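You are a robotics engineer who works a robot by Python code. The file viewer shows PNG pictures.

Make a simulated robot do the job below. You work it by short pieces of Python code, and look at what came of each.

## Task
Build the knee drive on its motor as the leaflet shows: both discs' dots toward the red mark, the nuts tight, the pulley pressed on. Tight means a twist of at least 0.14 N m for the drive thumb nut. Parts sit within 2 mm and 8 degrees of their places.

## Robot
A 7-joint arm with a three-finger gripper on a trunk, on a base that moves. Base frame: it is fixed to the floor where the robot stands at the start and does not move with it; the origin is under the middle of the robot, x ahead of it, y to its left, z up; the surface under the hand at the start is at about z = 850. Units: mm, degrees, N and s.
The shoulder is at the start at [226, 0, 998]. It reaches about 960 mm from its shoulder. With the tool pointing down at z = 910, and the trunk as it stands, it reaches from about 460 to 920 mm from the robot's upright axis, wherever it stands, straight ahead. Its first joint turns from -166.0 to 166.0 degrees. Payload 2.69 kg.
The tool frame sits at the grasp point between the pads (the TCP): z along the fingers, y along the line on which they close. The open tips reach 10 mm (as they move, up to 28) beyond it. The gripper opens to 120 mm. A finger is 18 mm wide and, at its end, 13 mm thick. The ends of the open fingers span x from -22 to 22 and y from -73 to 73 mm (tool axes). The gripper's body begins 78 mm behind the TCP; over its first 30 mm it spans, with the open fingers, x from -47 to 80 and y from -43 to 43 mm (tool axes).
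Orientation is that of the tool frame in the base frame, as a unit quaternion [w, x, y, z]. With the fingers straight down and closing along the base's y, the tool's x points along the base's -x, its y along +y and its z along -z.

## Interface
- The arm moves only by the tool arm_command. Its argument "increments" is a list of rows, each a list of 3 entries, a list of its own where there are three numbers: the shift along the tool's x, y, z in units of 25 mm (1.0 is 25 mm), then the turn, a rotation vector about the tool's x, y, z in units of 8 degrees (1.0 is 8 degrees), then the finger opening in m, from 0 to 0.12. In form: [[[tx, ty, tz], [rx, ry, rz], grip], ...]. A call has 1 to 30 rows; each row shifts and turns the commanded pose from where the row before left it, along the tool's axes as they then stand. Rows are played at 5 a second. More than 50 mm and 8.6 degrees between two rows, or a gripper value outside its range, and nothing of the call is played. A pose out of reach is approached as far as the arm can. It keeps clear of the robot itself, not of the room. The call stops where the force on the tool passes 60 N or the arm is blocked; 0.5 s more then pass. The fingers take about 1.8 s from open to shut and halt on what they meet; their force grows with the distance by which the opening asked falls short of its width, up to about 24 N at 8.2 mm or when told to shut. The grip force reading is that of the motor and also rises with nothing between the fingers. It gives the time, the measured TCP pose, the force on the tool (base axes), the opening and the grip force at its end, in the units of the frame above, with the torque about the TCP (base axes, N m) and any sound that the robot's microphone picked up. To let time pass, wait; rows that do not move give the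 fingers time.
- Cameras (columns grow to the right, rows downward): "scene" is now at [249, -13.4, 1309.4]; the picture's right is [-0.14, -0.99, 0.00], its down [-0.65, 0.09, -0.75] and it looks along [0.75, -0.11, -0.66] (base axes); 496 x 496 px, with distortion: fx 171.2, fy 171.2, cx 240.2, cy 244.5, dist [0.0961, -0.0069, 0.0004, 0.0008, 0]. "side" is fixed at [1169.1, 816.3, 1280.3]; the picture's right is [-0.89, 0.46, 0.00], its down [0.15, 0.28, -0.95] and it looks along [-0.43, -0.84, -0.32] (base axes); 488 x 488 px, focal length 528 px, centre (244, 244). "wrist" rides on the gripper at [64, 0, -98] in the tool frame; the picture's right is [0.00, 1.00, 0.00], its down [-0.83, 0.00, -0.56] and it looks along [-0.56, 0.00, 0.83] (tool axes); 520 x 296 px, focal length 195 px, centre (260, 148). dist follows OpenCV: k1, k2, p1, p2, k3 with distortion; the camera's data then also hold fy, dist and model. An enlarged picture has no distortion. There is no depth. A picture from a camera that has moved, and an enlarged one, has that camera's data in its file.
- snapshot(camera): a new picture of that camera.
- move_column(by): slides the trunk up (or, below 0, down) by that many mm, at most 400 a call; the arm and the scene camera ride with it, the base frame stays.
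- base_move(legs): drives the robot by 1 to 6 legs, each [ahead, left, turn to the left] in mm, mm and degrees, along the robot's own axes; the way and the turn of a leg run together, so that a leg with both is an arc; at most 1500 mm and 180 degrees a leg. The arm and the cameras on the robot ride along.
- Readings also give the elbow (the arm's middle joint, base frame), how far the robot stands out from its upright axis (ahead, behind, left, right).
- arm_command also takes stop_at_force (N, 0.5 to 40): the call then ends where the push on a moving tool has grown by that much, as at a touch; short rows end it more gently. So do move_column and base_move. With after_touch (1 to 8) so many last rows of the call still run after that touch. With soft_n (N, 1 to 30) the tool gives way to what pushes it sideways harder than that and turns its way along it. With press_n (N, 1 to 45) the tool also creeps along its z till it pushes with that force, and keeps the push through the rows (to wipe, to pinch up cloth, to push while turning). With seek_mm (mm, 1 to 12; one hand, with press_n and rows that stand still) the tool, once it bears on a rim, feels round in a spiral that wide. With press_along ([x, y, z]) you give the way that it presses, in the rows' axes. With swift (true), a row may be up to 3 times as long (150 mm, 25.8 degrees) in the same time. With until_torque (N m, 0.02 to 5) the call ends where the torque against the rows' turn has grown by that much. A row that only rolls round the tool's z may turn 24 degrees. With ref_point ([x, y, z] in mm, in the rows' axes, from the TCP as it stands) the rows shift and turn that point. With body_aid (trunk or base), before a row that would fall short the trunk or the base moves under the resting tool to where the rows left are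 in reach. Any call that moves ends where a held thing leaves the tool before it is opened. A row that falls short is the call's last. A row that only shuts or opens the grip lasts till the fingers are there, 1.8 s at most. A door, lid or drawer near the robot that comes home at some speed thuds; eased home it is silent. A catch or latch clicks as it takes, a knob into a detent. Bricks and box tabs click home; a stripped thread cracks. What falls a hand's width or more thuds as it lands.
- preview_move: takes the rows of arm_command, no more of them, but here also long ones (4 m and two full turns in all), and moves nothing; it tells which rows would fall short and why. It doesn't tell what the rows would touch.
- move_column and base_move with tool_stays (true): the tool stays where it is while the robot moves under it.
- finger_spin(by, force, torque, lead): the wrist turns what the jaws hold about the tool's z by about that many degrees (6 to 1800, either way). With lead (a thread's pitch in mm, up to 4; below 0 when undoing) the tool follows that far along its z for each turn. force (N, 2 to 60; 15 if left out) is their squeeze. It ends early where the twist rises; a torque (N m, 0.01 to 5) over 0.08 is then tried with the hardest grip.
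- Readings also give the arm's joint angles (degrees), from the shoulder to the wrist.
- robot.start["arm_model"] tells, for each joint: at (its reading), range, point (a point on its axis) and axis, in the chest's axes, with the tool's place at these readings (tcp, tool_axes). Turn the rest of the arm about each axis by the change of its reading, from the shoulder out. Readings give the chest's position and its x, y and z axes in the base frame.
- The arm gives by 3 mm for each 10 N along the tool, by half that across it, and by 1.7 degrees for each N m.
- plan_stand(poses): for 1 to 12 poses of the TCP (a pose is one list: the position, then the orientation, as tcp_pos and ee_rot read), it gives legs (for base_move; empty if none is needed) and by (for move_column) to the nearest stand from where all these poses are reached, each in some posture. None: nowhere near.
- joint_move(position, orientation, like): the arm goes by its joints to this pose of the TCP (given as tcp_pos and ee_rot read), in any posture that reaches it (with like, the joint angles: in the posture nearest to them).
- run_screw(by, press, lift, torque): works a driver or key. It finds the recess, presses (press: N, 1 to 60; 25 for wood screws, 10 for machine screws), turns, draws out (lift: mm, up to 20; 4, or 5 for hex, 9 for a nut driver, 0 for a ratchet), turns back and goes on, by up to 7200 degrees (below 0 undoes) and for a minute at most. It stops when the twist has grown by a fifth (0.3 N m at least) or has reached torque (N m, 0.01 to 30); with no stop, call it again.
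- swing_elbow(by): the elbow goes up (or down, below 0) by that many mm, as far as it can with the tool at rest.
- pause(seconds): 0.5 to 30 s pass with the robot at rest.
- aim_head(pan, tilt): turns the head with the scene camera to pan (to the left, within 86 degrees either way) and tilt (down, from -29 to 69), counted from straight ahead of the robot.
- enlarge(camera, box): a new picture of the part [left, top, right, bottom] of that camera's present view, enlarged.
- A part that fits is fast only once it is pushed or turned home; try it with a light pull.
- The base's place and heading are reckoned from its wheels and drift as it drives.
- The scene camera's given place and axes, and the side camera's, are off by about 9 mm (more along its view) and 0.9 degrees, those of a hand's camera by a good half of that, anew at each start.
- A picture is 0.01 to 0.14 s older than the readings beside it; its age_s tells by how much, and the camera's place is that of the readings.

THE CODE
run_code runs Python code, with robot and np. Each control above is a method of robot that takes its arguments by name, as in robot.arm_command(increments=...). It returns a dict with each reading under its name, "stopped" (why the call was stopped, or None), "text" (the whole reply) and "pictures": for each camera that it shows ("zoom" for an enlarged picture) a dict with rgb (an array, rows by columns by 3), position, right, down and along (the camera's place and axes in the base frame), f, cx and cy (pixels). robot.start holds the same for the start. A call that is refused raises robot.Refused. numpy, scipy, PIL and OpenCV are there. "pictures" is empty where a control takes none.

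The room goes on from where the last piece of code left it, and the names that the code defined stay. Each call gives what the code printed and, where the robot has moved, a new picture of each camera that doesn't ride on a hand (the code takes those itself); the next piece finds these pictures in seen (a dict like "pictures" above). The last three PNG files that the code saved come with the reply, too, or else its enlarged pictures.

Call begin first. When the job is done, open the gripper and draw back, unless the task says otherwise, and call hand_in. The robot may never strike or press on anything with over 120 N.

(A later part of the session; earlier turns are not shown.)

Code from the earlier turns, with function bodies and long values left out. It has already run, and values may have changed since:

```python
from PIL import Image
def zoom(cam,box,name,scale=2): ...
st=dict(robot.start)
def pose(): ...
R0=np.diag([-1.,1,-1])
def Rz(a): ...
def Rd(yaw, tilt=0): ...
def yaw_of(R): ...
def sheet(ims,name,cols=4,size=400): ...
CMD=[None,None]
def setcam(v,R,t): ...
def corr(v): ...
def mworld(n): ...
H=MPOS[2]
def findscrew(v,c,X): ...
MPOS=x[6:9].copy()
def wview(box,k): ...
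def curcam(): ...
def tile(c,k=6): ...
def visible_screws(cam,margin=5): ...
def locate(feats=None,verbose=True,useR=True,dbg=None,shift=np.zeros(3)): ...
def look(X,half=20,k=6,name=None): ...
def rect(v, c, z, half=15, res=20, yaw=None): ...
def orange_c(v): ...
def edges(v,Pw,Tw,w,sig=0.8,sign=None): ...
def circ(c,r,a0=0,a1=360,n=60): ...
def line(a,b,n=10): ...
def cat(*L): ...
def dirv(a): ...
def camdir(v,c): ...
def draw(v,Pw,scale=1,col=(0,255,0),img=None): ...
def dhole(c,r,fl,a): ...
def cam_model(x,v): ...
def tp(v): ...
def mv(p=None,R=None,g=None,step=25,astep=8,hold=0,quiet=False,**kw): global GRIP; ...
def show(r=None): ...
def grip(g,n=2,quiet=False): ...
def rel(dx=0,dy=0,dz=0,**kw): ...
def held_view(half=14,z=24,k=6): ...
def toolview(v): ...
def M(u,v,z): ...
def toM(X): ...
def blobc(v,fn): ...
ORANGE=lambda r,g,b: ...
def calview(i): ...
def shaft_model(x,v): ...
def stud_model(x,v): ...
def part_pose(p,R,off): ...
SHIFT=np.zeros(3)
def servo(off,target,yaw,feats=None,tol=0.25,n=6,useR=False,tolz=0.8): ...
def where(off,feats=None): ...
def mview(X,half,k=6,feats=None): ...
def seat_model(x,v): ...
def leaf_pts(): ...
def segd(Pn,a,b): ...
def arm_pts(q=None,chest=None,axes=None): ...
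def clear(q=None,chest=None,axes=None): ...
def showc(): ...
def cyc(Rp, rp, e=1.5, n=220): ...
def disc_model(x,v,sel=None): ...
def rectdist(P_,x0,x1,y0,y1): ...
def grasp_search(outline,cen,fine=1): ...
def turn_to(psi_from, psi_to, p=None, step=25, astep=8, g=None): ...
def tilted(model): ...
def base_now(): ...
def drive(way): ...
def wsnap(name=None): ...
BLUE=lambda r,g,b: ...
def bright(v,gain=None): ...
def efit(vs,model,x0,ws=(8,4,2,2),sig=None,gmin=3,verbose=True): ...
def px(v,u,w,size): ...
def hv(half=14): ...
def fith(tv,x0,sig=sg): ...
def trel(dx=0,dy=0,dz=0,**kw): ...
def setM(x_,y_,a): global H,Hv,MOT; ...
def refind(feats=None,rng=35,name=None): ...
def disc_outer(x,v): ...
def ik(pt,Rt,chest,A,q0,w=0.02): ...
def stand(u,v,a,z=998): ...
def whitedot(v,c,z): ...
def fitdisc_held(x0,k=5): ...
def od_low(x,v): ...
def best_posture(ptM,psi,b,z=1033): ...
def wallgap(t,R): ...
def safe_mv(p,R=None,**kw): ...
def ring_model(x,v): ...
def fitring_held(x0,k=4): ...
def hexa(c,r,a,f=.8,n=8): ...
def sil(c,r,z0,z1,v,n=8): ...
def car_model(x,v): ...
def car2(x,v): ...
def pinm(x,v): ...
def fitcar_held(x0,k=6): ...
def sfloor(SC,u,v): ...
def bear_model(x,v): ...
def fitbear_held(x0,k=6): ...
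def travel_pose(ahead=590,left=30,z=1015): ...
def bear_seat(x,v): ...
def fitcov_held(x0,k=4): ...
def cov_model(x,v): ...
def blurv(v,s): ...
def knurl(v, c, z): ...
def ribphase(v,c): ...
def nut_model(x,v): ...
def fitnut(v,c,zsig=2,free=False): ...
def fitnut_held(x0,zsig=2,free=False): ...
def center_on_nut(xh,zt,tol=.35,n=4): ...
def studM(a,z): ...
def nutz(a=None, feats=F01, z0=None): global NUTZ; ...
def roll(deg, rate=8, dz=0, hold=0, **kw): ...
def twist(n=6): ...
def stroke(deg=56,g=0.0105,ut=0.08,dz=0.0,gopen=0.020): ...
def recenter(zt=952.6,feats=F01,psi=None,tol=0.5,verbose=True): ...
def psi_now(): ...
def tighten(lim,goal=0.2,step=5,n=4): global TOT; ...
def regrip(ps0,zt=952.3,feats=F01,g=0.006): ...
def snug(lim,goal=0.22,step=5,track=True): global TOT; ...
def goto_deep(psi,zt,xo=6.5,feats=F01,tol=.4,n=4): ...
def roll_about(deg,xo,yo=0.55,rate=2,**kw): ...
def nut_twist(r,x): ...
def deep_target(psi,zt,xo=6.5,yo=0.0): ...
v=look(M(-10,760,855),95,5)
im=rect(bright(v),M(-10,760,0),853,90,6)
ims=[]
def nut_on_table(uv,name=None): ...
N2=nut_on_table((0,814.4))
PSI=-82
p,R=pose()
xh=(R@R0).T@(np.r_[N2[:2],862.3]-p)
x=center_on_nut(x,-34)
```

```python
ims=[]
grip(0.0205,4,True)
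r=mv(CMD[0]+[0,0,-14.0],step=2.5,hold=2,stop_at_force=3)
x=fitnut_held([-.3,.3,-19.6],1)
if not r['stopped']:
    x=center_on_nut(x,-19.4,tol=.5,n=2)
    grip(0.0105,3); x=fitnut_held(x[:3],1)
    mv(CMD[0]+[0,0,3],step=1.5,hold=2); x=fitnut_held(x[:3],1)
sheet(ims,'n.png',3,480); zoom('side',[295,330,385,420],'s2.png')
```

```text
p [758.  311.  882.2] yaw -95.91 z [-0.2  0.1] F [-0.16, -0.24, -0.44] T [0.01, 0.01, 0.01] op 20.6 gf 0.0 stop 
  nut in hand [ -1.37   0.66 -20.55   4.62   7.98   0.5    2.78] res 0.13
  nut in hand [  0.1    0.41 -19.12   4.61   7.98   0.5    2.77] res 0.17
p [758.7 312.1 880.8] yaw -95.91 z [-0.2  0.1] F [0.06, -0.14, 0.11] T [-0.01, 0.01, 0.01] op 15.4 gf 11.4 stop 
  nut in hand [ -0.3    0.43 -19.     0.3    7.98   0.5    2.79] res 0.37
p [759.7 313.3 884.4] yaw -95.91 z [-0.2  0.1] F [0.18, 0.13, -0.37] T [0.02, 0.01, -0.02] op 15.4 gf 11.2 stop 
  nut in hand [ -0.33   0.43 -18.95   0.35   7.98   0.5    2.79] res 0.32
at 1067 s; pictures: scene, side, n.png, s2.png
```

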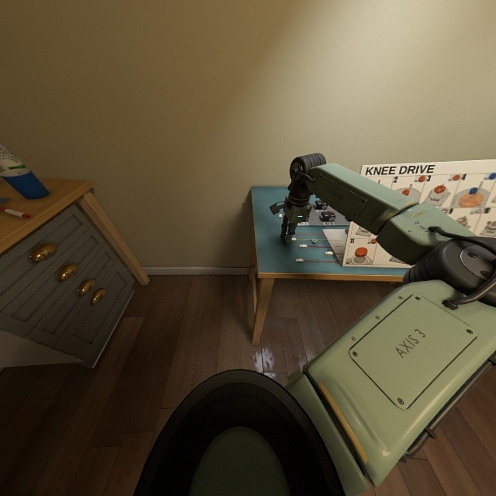

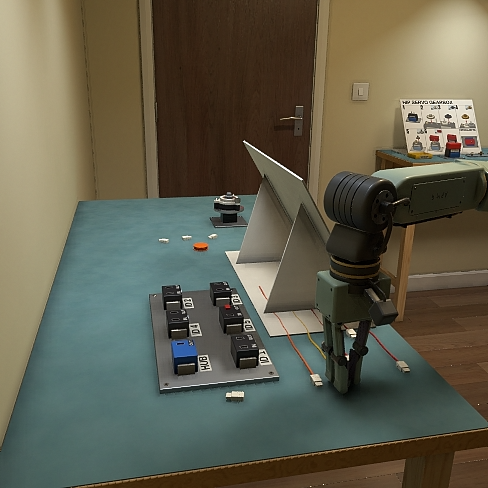

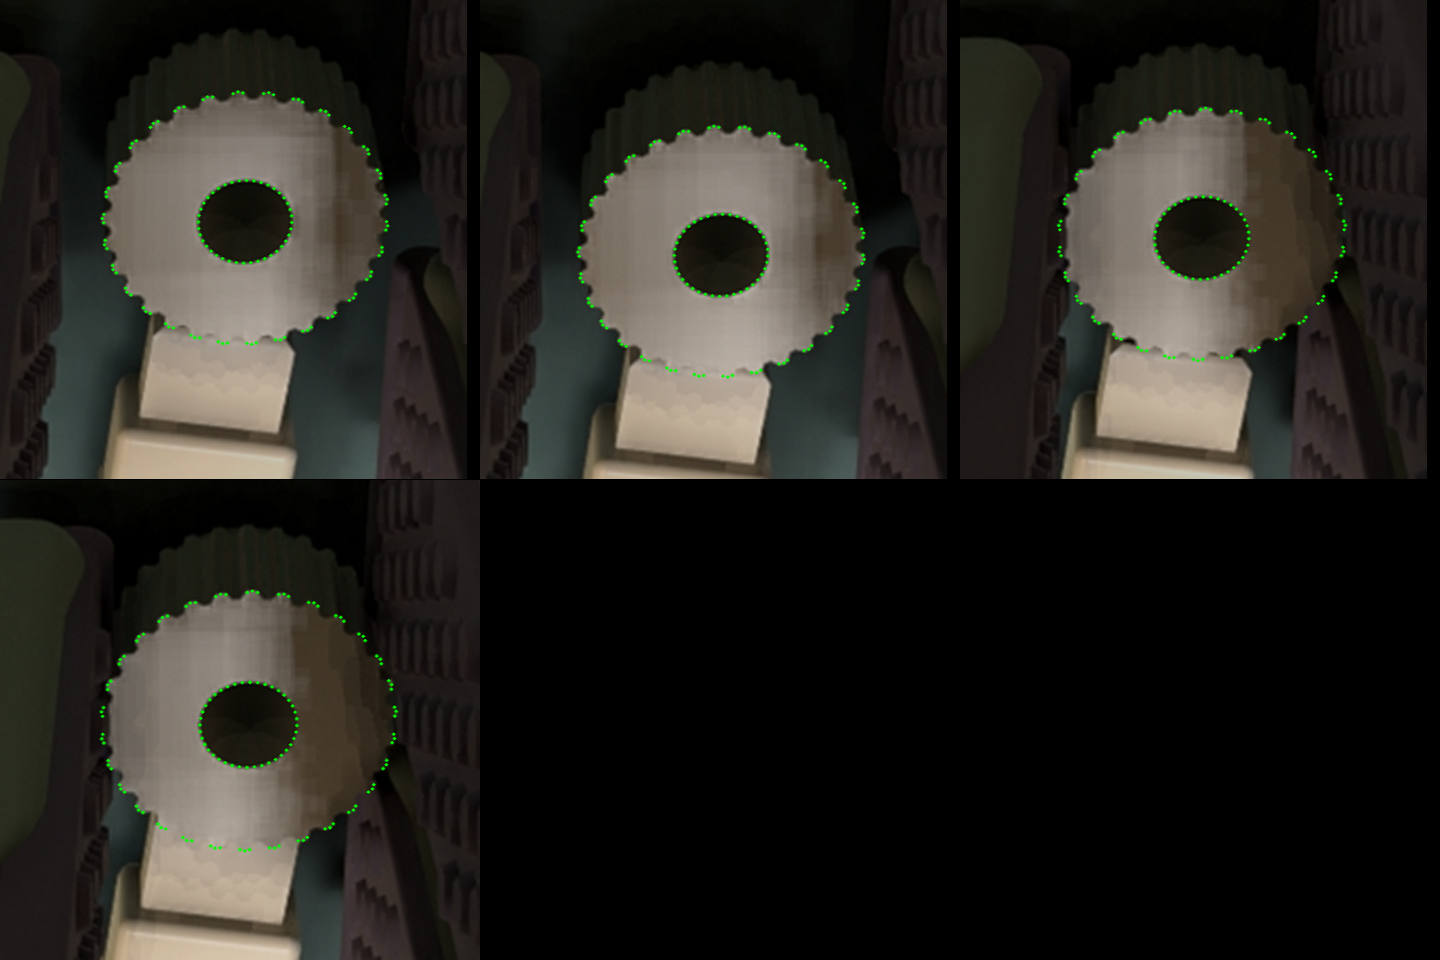

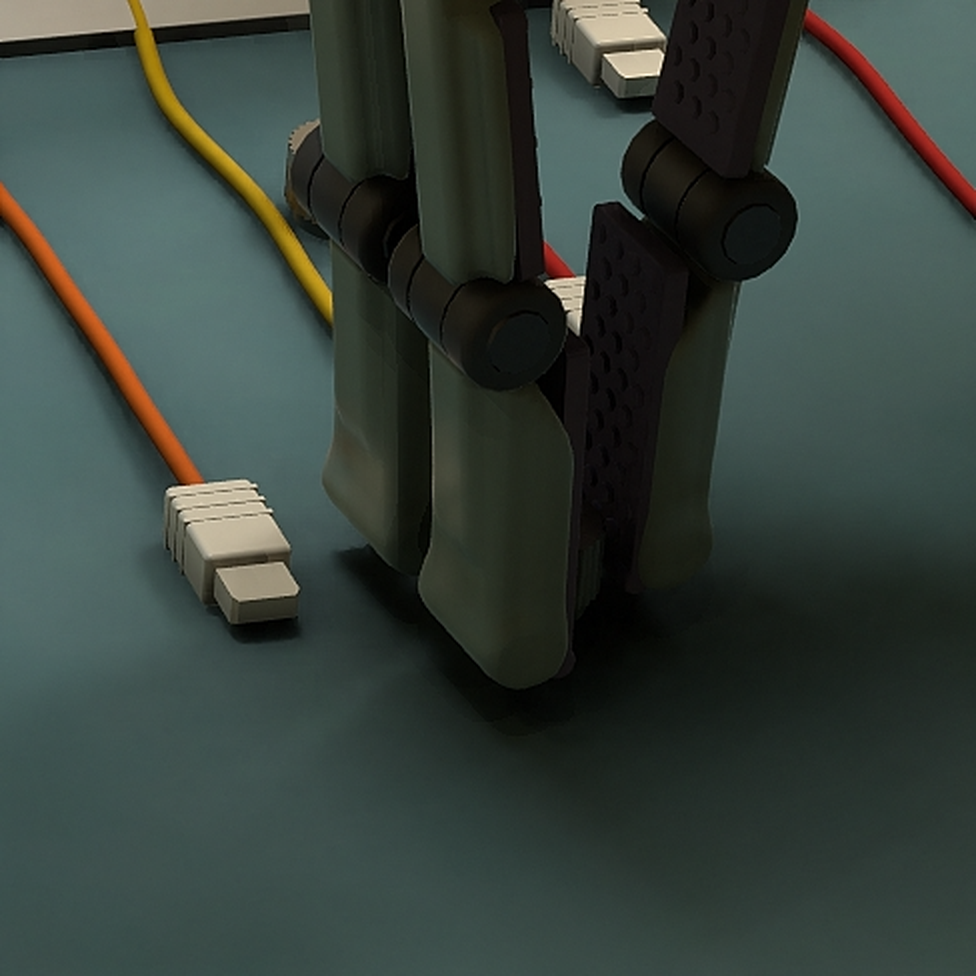

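```python
ims=[]
mv(CMD[0]+[0,0,25],step=3,quiet=True); x=fitnut_held(x[:3],1)
ok=safe_mv(CMD[0]+[0,0,80],step=12)
ok=ok and safe_mv(travel_pose(),Rd(H-90),step=15,astep=5); x=fitnut_held(x[:3],1)
zoom('side',[295,310,385,400],'s2.png')
cl=[clear(np.array(st['joint angles']),*(lambda c,A:(c,A.T))(*stand(-760,vv,0,st['chest position'][2]))) for vv in range(0,1001,100)]
print(np.min(cl,0).round())
if ok and np.min(cl)>80:
    drive([(-760,-30,0)]); x=fitnut_held(x[:3],1); showc()
sheet(ims,'n.png',3,480)
```

```text
nut in hand [ -0.17   0.46 -19.26   0.45   7.98   0.5    2.8 ] res 0.39
p [759.7 312.9 989.1] yaw -95.91 z [-0.2  0.1] F [-0.5, -0.1, -1.2] T [-0.02, -0.04, -0.04] op 15.4 gf 11.6 stop 
clear upper,fore,hand,fingers,cam [328. 166. 135. 135. 135.] elbow M [-339.  711. 1146.] q [63.0, 111.2, -81.3, 82.2, -69.6, 101.0, -75.2]
p [ 659.   553.2 1015.5] yaw -103.40 z [0.2 0.1] F [-0.3, -0.8, 0.3] T [0.01, 0.05, -0.01] op 15.4 gf 11.8 stop 
clear upper,fore,hand,fingers,cam [353. 328. 374. 357. 377.] elbow M [-346.  725. 1181.] q [62.8, 115.9, -64.9, 117.0, -55.4, 97.9, -28.0]
  nut in hand [ -0.32   0.45 -18.96   0.23   7.98   0.5    2.79] res 0.23
[364. 237. 158. 103. 168.]
base [-750.36  -30.2    -0.71] tcp M [-165.42    1.02 1014.  ] op 15.4 11.7 None
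  nut in hand [ -0.17   0.46 -19.23  12.4    7.98   0.5    2.83] res 0.22
clear upper,fore,hand,fingers,cam [504. 331. 282. 258. 226.] elbow M [-357. -295. 1181.] q [62.6, 116.1, -65.1, 117.0, -55.4, 98.0, -27.9]
at 1086 s; pictures: scene, side, s2.png, n.png
```

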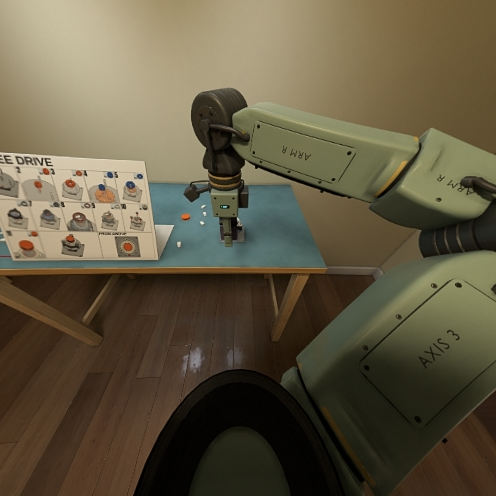

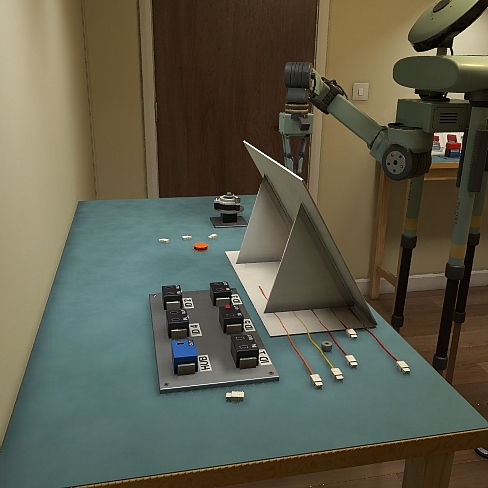

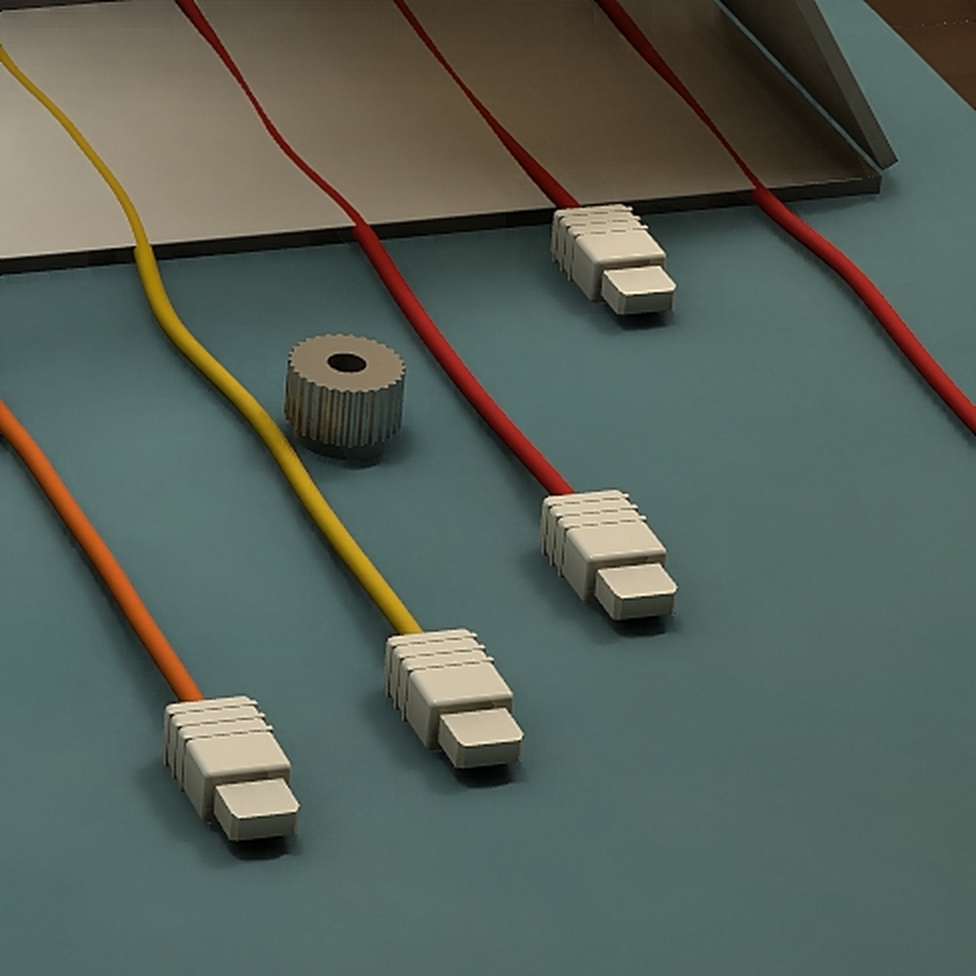

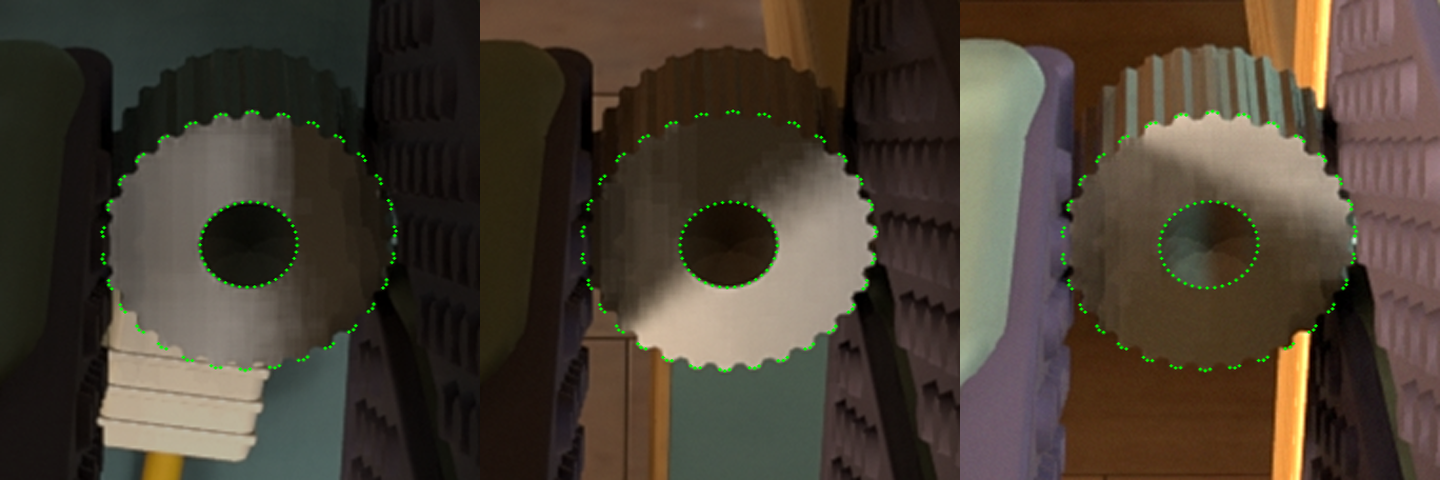

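```python
drive([(-590,-30,0)])
ok=safe_mv(M(0,0,1000),Rd(H-90),step=15,astep=5)
wsnap('w.png'); print(visible_screws(curcam()))
refind(['S1','S2'],40)
print(base_now()); p,R=locate(['S1','S2'],useR=False,dbg='d.png')
```

```text
base [-591.98  -24.01   -0.01] tcp M [  -5.02   10.78 1015.4 ] op 15.4 11.4 None
p [ 569.4 -480.4  999.8] yaw -103.49 z [ 0.1 -0.3] F [-0.4, 0.0, -0.5] T [0.01, -0.03, 0.01] op 15.4 gf 11.5 stop 
clear upper,fore,hand,fingers,cam [388. 270. 243. 243. 163.] elbow M [-184. -300. 1156.] q [62.2, 111.5, -65.2, 117.8, -59.1, 100.1, -26.8]
['S1', 'S2']
  coarse [ 0.36 20.38  1.62 -0.8 ]
  motor [ 588.81 -482.69  -13.41] screw distance 83.73501951242845
[-611.9   -23.63   -0.19]
loc ['S1', 'S2'] p [ 569.14 -480.07 1001.02] yaw -103.45 tilt [ 0.01 -0.19] vs reading [-0.02  0.07  0.46] maxres 0.2
at 1089 s; pictures: scene, side, w.png, d.png
```

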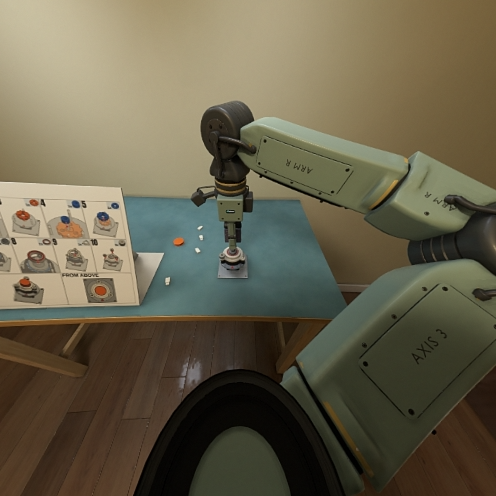

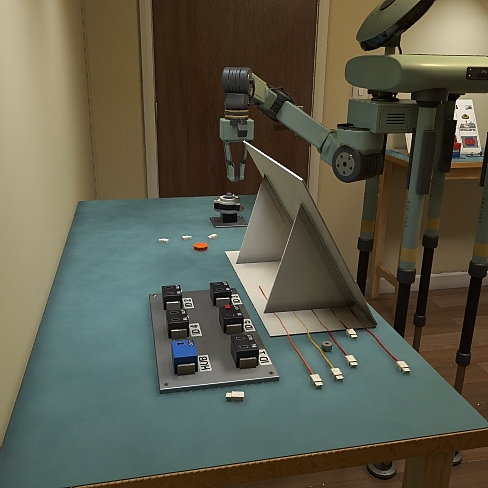

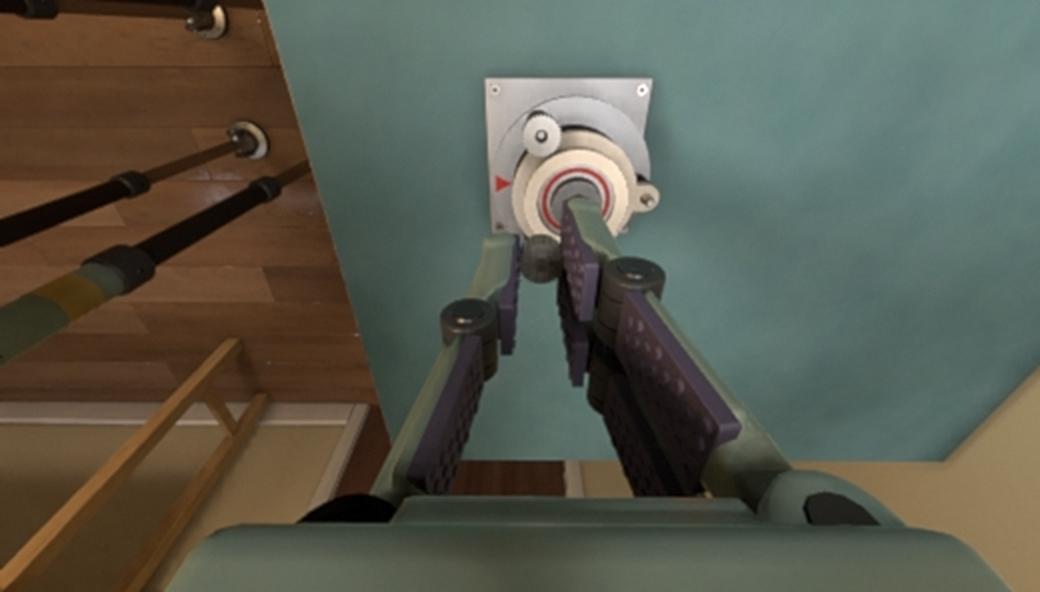

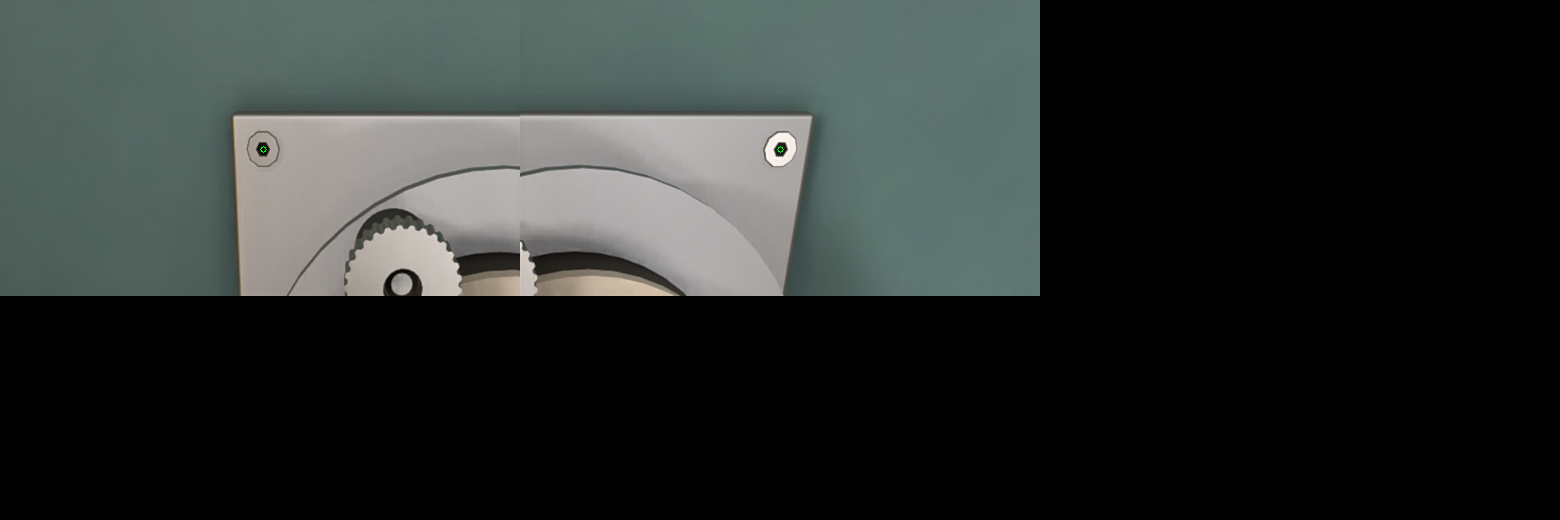

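```python
SA=0; F23=['S2','S3']
ok=safe_mv(studM(0,985),Rd(H-130),step=15,astep=6); wsnap('w0.png')
ok=ok and safe_mv(studM(0,975),Rd(H-175),step=15,astep=6); wsnap('w.png')
ims=[]; xs=np.array([fitnut_held([-.3,.45,-19.1],.5) for i in range(2)]); xh=xs.mean(0)
p,R=locate(F23,useR=False,dbg='d.png',shift=SHIFT); print(SHIFT)
```

```text
p [ 624.2 -491.9  984.1] yaw -143.64 z [-0.1  0.1] F [0.9, -0.6, -0.2] T [0.02, 0.0, 0.0] op 15.4 gf 11.3 stop 
clear upper,fore,hand,fingers,cam [401. 264. 245. 248. 198.] elbow M [-181. -282. 1158.] q [57.3, 112.7, -72.9, 109.3, -62.7, 97.4, 7.3]
p [ 623.6 -492.   976.3] yaw 171.28 z [ 0.1 -0. ] F [0.3, 0.4, 0.2] T [0.02, 0.0, -0.01] op 15.4 gf 11.6 stop 
clear upper,fore,hand,fingers,cam [401. 261. 245. 248. 247.] elbow M [-183. -283. 1157.] q [57.6, 112.8, -74.0, 110.1, -62.9, 96.0, 52.3]
  nut in hand [ -0.45   0.45 -18.68   0.18   7.98   0.5    2.77] res 0.20
  nut in hand [ -0.46   0.45 -18.67   0.19   7.98   0.5    2.76] res 0.19
loc ['S2', 'S3'] p [ 623.85 -493.06  976.  ] yaw 171.77 tilt [0.   0.18] vs reading [ 0.4  -1.48  0.04] maxres 6.6
[0. 0. 0.]
at 1094 s; pictures: scene, side, w0.png, w.png, d.png
```

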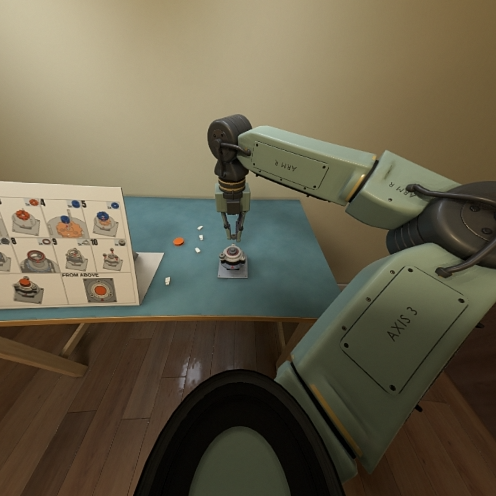

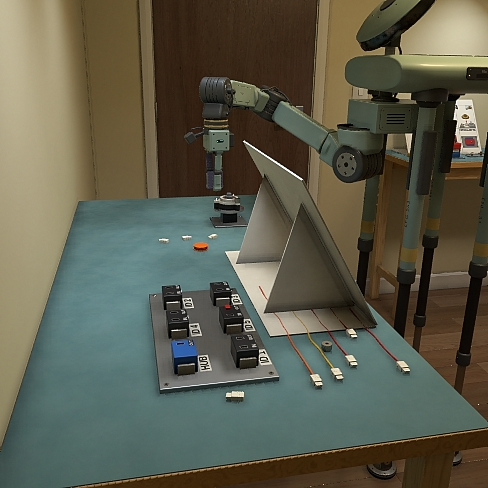

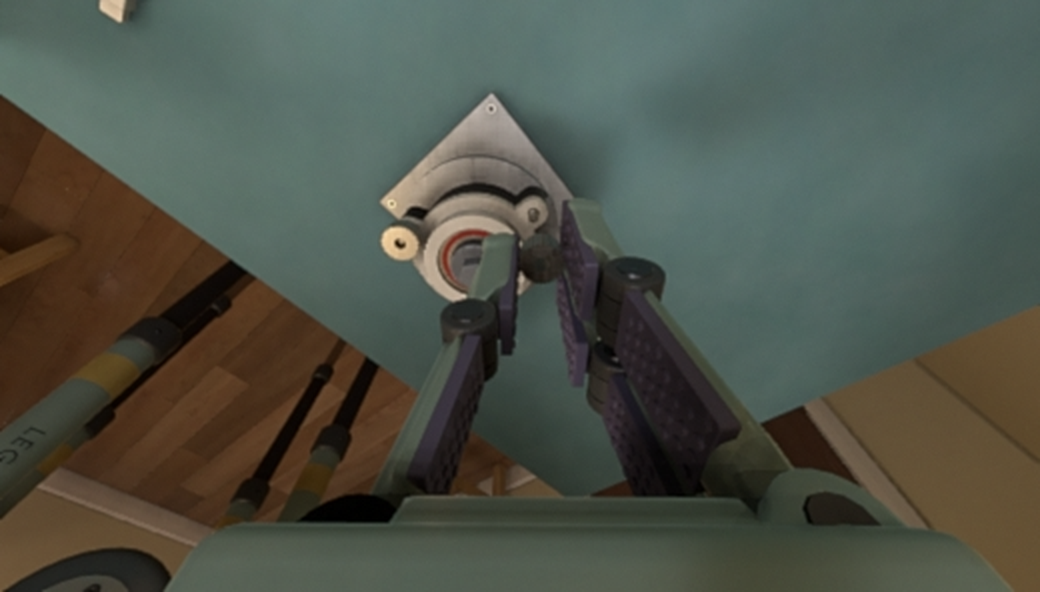

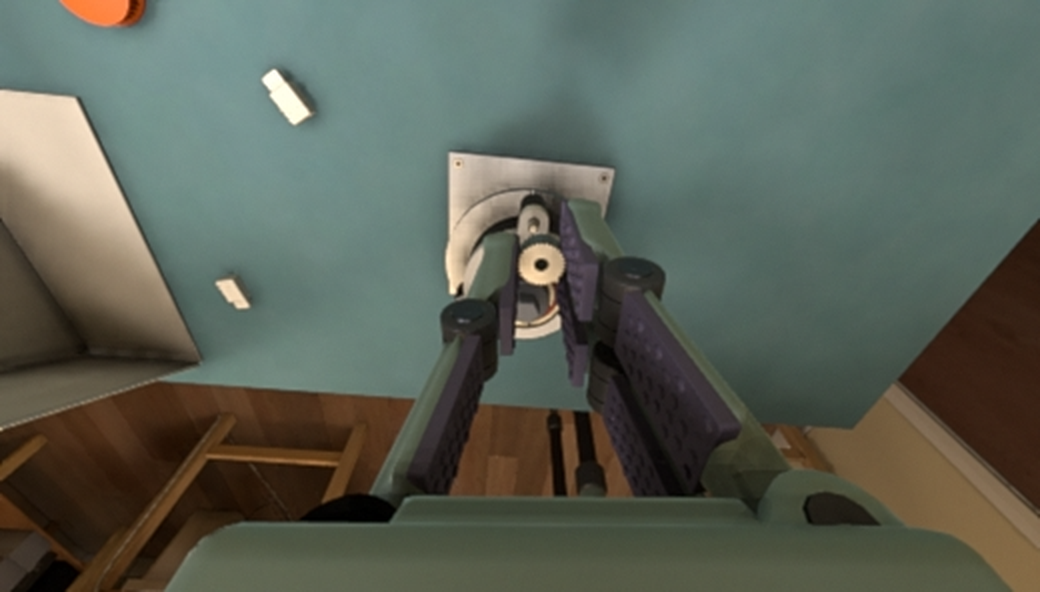

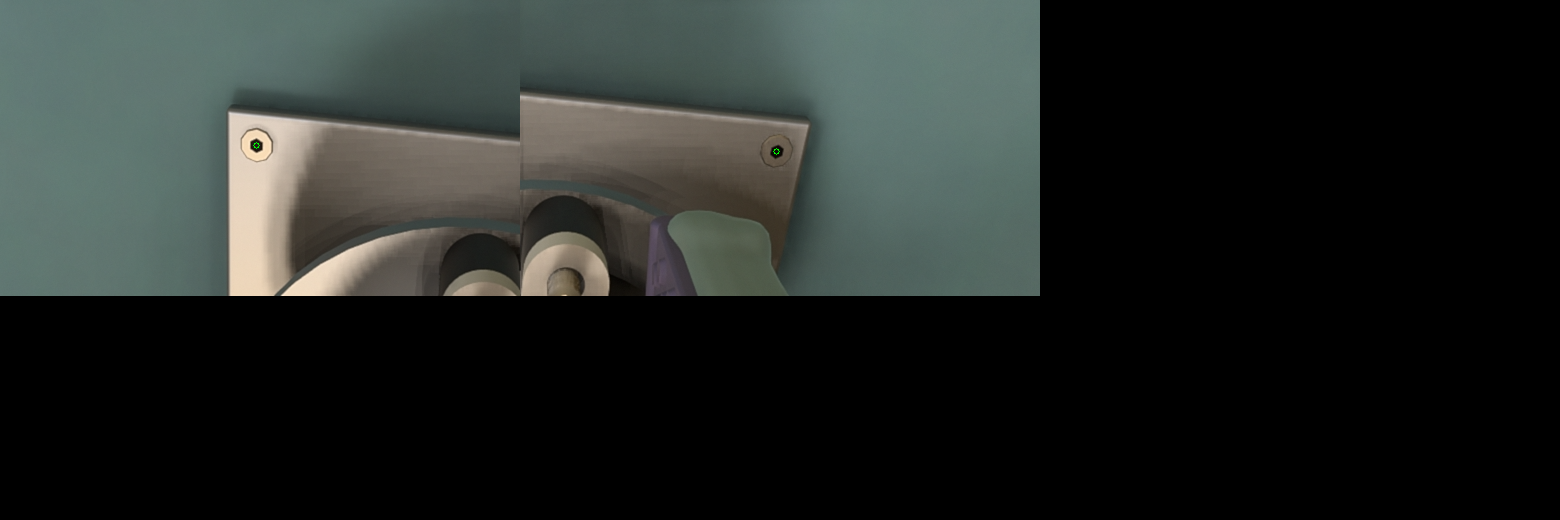

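```python
refind(F23,6)
p,R=locate(F23,useR=False,shift=SHIFT)
v=bright(mview(studM(0,920),14,6,F23))
pts=np.vstack([circ(studM(0,924),1.7,n=24)[0],circ(studM(0,916),2.75,n=24)[0],circ(studM(0,916),7.5,n=40)[0]])
sheet([draw(v,pts,1)],'n.png',1,900); print(CMD[0],pose()[0],yaw_of(CMD[1]),CMD[1][:2,2])
```

```text
  coarse [ 0.36 -0.38  2.88 -1.6 ]
  motor [ 588.49 -481.04  -14.07] screw distance 83.8782039204085
loc ['S2', 'S3'] p [ 623.45 -491.59  975.93] yaw 171.38 tilt [-0.02  0.08] vs reading [ 0.01 -0.01 -0.04] maxres 0.1
[ 623.76 -491.02  975.  ] [ 623.6 -492.   976.3] 171.59292676981062 [-0.  0.]
at 1094 s; pictures: n.png
```

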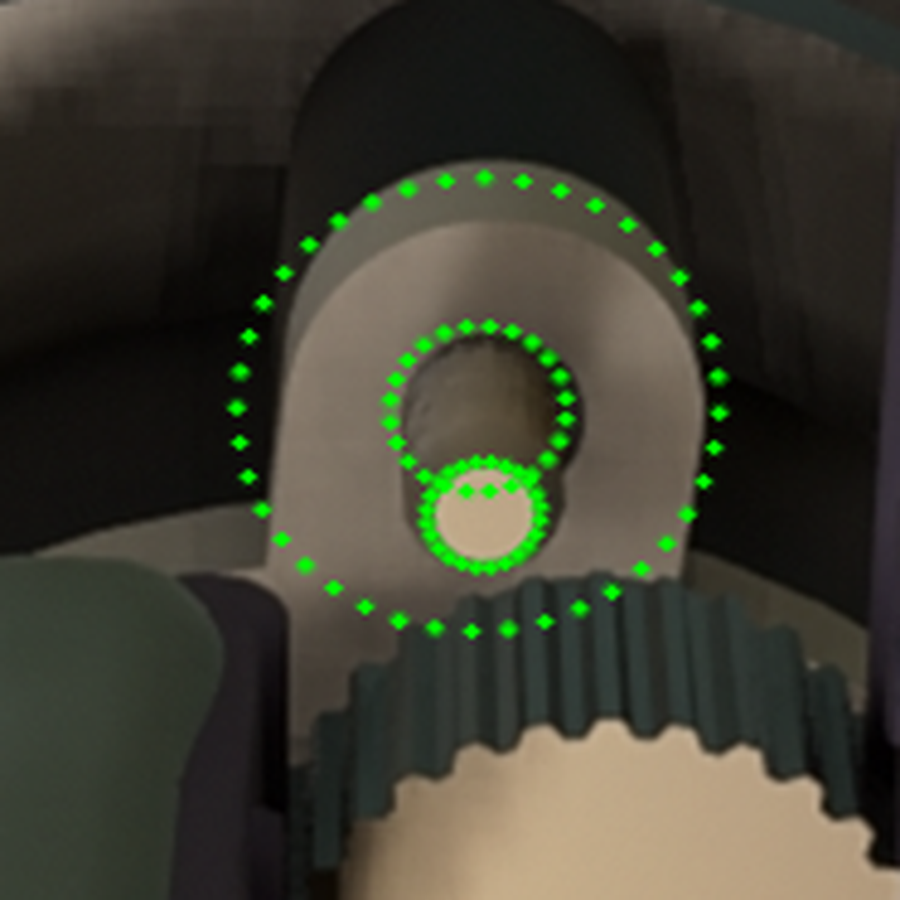

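```python
xh=np.array([-.35,.45,-18.95]); off=np.array([xh[0],xh[1],xh[2]-11.9])
p,R=servo(off,studM(0,931),H-175,F23,tol=.6,n=3)
p,R=servo(off,studM(0,926),H-175,F23,tol=.25,n=6)
X=where(off,F23)
zoom('side',[208,175,252,219],'s.png')
```

```text
  servo err (M axes) [ -0.92   2.11 -14.07] yaw err -0.45 tilt [-0.02  0.08]
  servo err (M axes) [-0.62  0.14  0.34] yaw err 0.30 tilt [-0.09 -0.02]
  servo err (M axes) [0.38 0.09 0.42] yaw err -0.20 tilt [-0.08 -0.06]
  servo err (M axes) [ 0.38  0.09 -4.59] yaw err -0.20 tilt [-0.08 -0.06]
  servo err (M axes) [ 0.31 -0.2  -0.36] yaw err -0.18 tilt [-0.06  0.01]
  servo err (M axes) [ 0.29 -0.21 -0.38] yaw err -0.18 tilt [-0.06  0.01]
  servo err (M axes) [-0.78 -0.23 -0.28] yaw err -0.19 tilt [-0.13  0.  ]
  servo err (M axes) [-0.26 -0.33  0.21] yaw err -0.19 tilt [-0.14 -0.01]
  servo err (M axes) [-0.25 -0.32  0.22] yaw err -0.18 tilt [-0.14 -0.01]
  part at [ 36.17   0.32 925.78] yaw-H -174.82 tilt [-0.14 -0.01]
at 1102 s; pictures: scene, side, s.png
```

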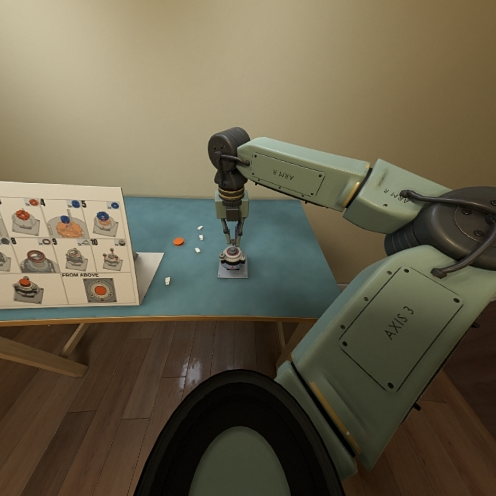

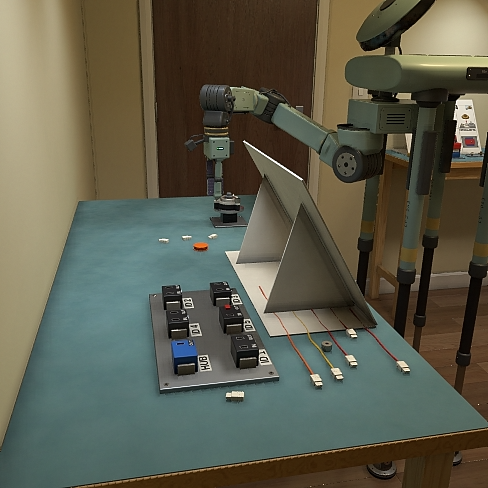

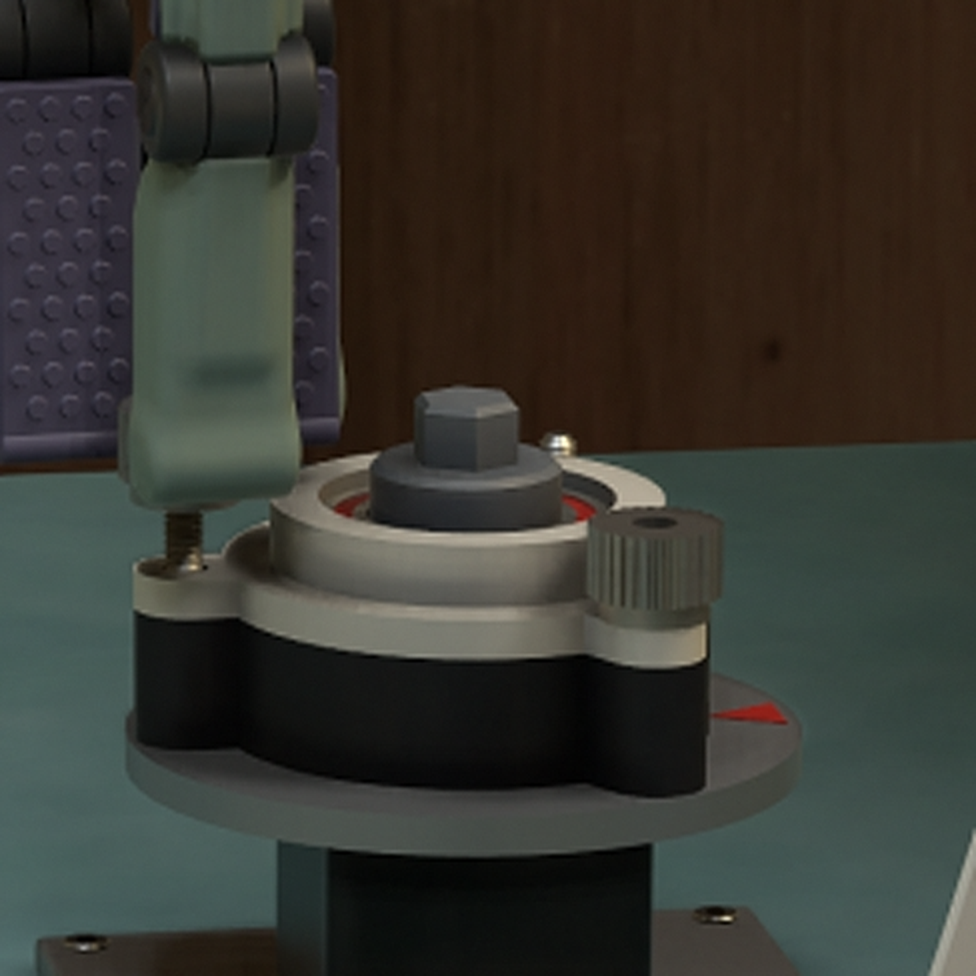

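```python
ims=[]
r=mv(CMD[0]+[0,0,-4.5]+Rz(H)@[-.1,-.15,0],step=1,hold=3,stop_at_force=3)
X=where(off,F23); x=fitnut_held(xh,.7)
sheet(ims,'n.png',2,600); zoom('side',[208,175,252,219],'s.png')
```

```text
p [ 623.8 -489.4  951.7] yaw 171.51 z [-0.1  0.1] F [-0.29, 0.02, -0.25] T [0.03, -0.01, -0.01] op 15.4 gf 11.5 stop 
  part at [ 36.27   0.37 921.52] yaw-H -174.78 tilt [-0.14 -0.09]
  nut in hand [ -0.3    0.47 -18.95   0.17   7.98   0.5    2.77] res 0.22
at 1103 s; pictures: scene, side, n.png, s.png
```

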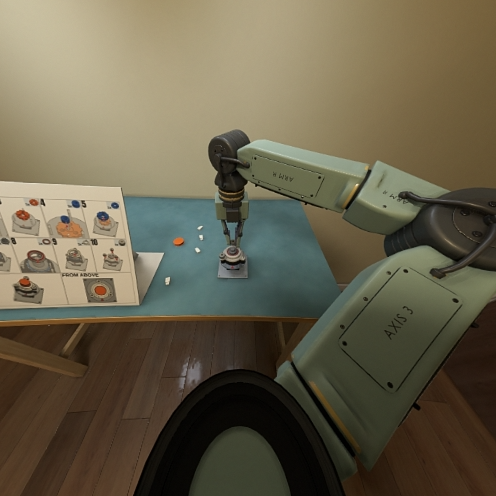

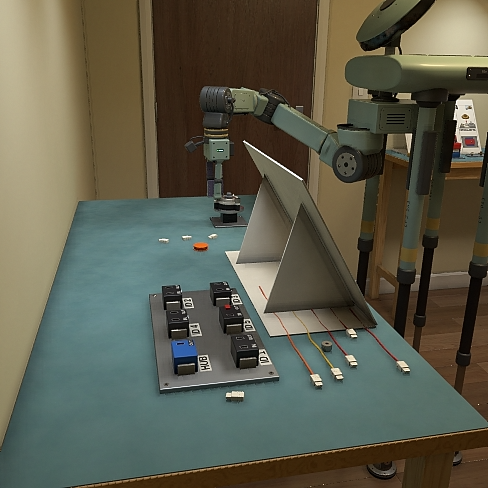

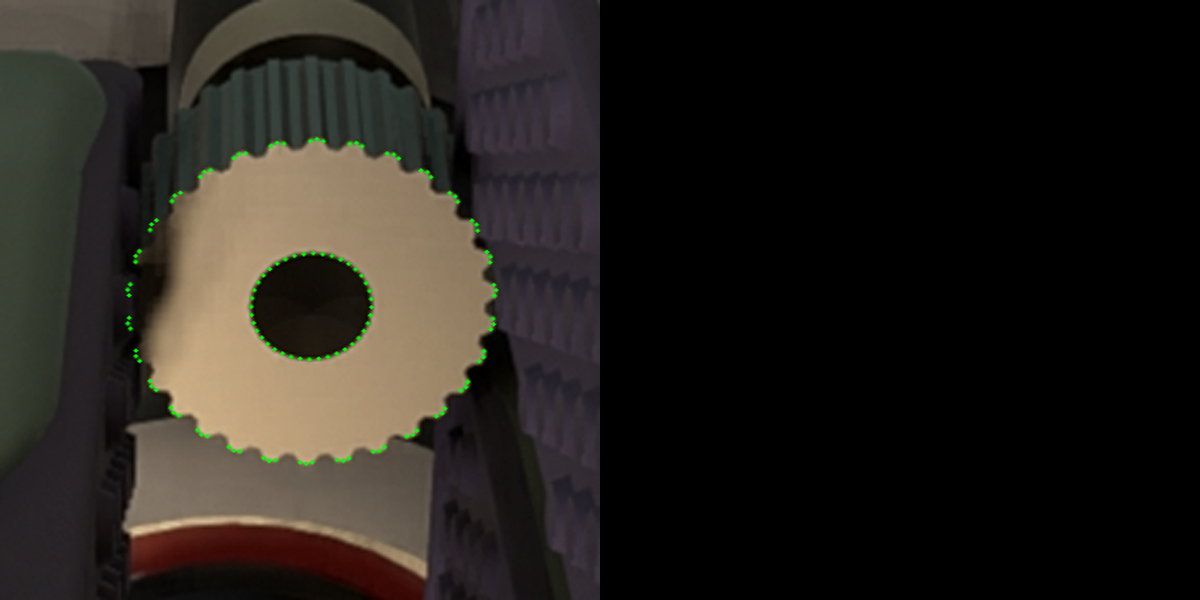

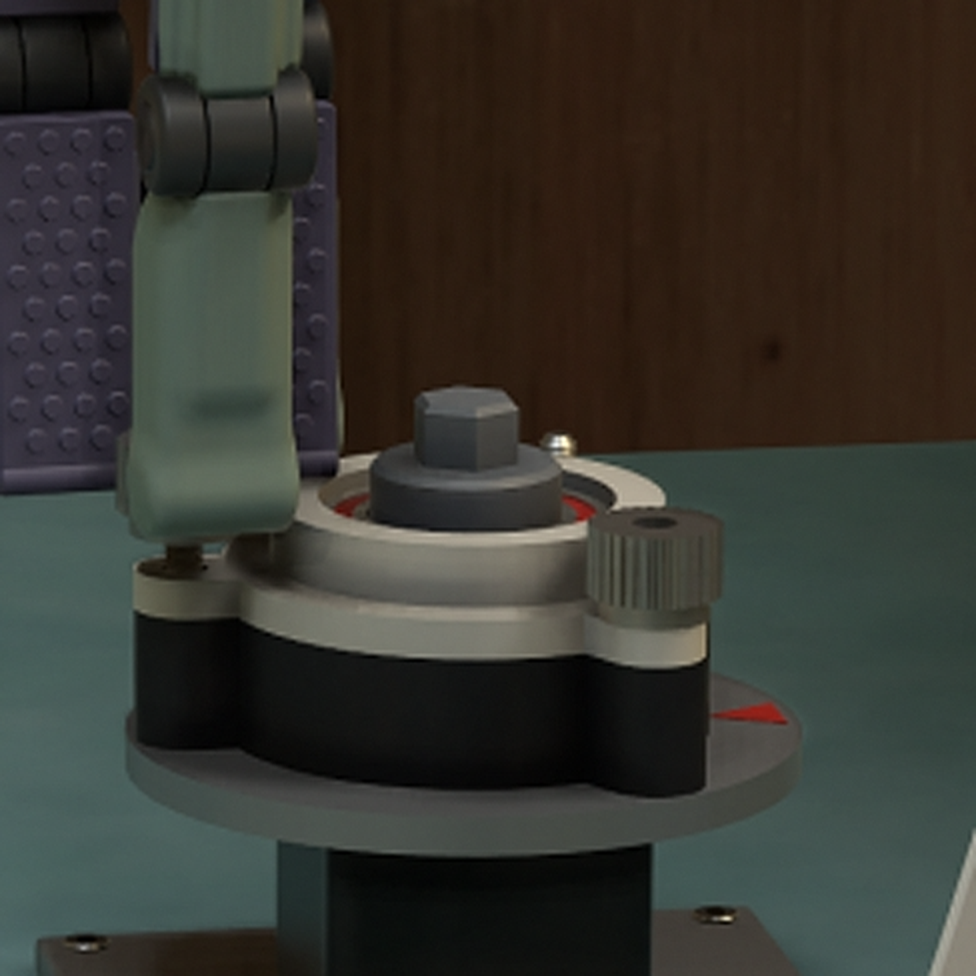

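```python
ims=[]
grip(0.0195,4); NUTZ=931; TOT=0
p,R=nutz(feats=F23)
roll(-45,14,0,hold=1)
wsnap('w.png'); print(visible_screws(curcam()))
x=fitnut_held([0,0.5,-21.5],1)
sheet(ims,'n.png',2,600)
```

```text
p [ 622.7 -489.7  952. ] yaw 171.51 z [-0.1  0.1] F [0.09, -0.05, 0.19] T [-0.01, -0.01, 0.03] op 19.8 gf 0.2 stop 
  nut top: free fit [  0.4    0.34 931.69] on axis z 930.87 (side 0.26) rib 5.3 res 0.21 | tcp [ -0.    -0.22 952.4 ] psi -174.8
['S1', 'S2', 'S3']
  nut in hand [ -0.43   0.82 -21.51  15.     7.98   0.5    2.82] res 0.21
at 1107 s; pictures: scene, side, w.png, n.png
```

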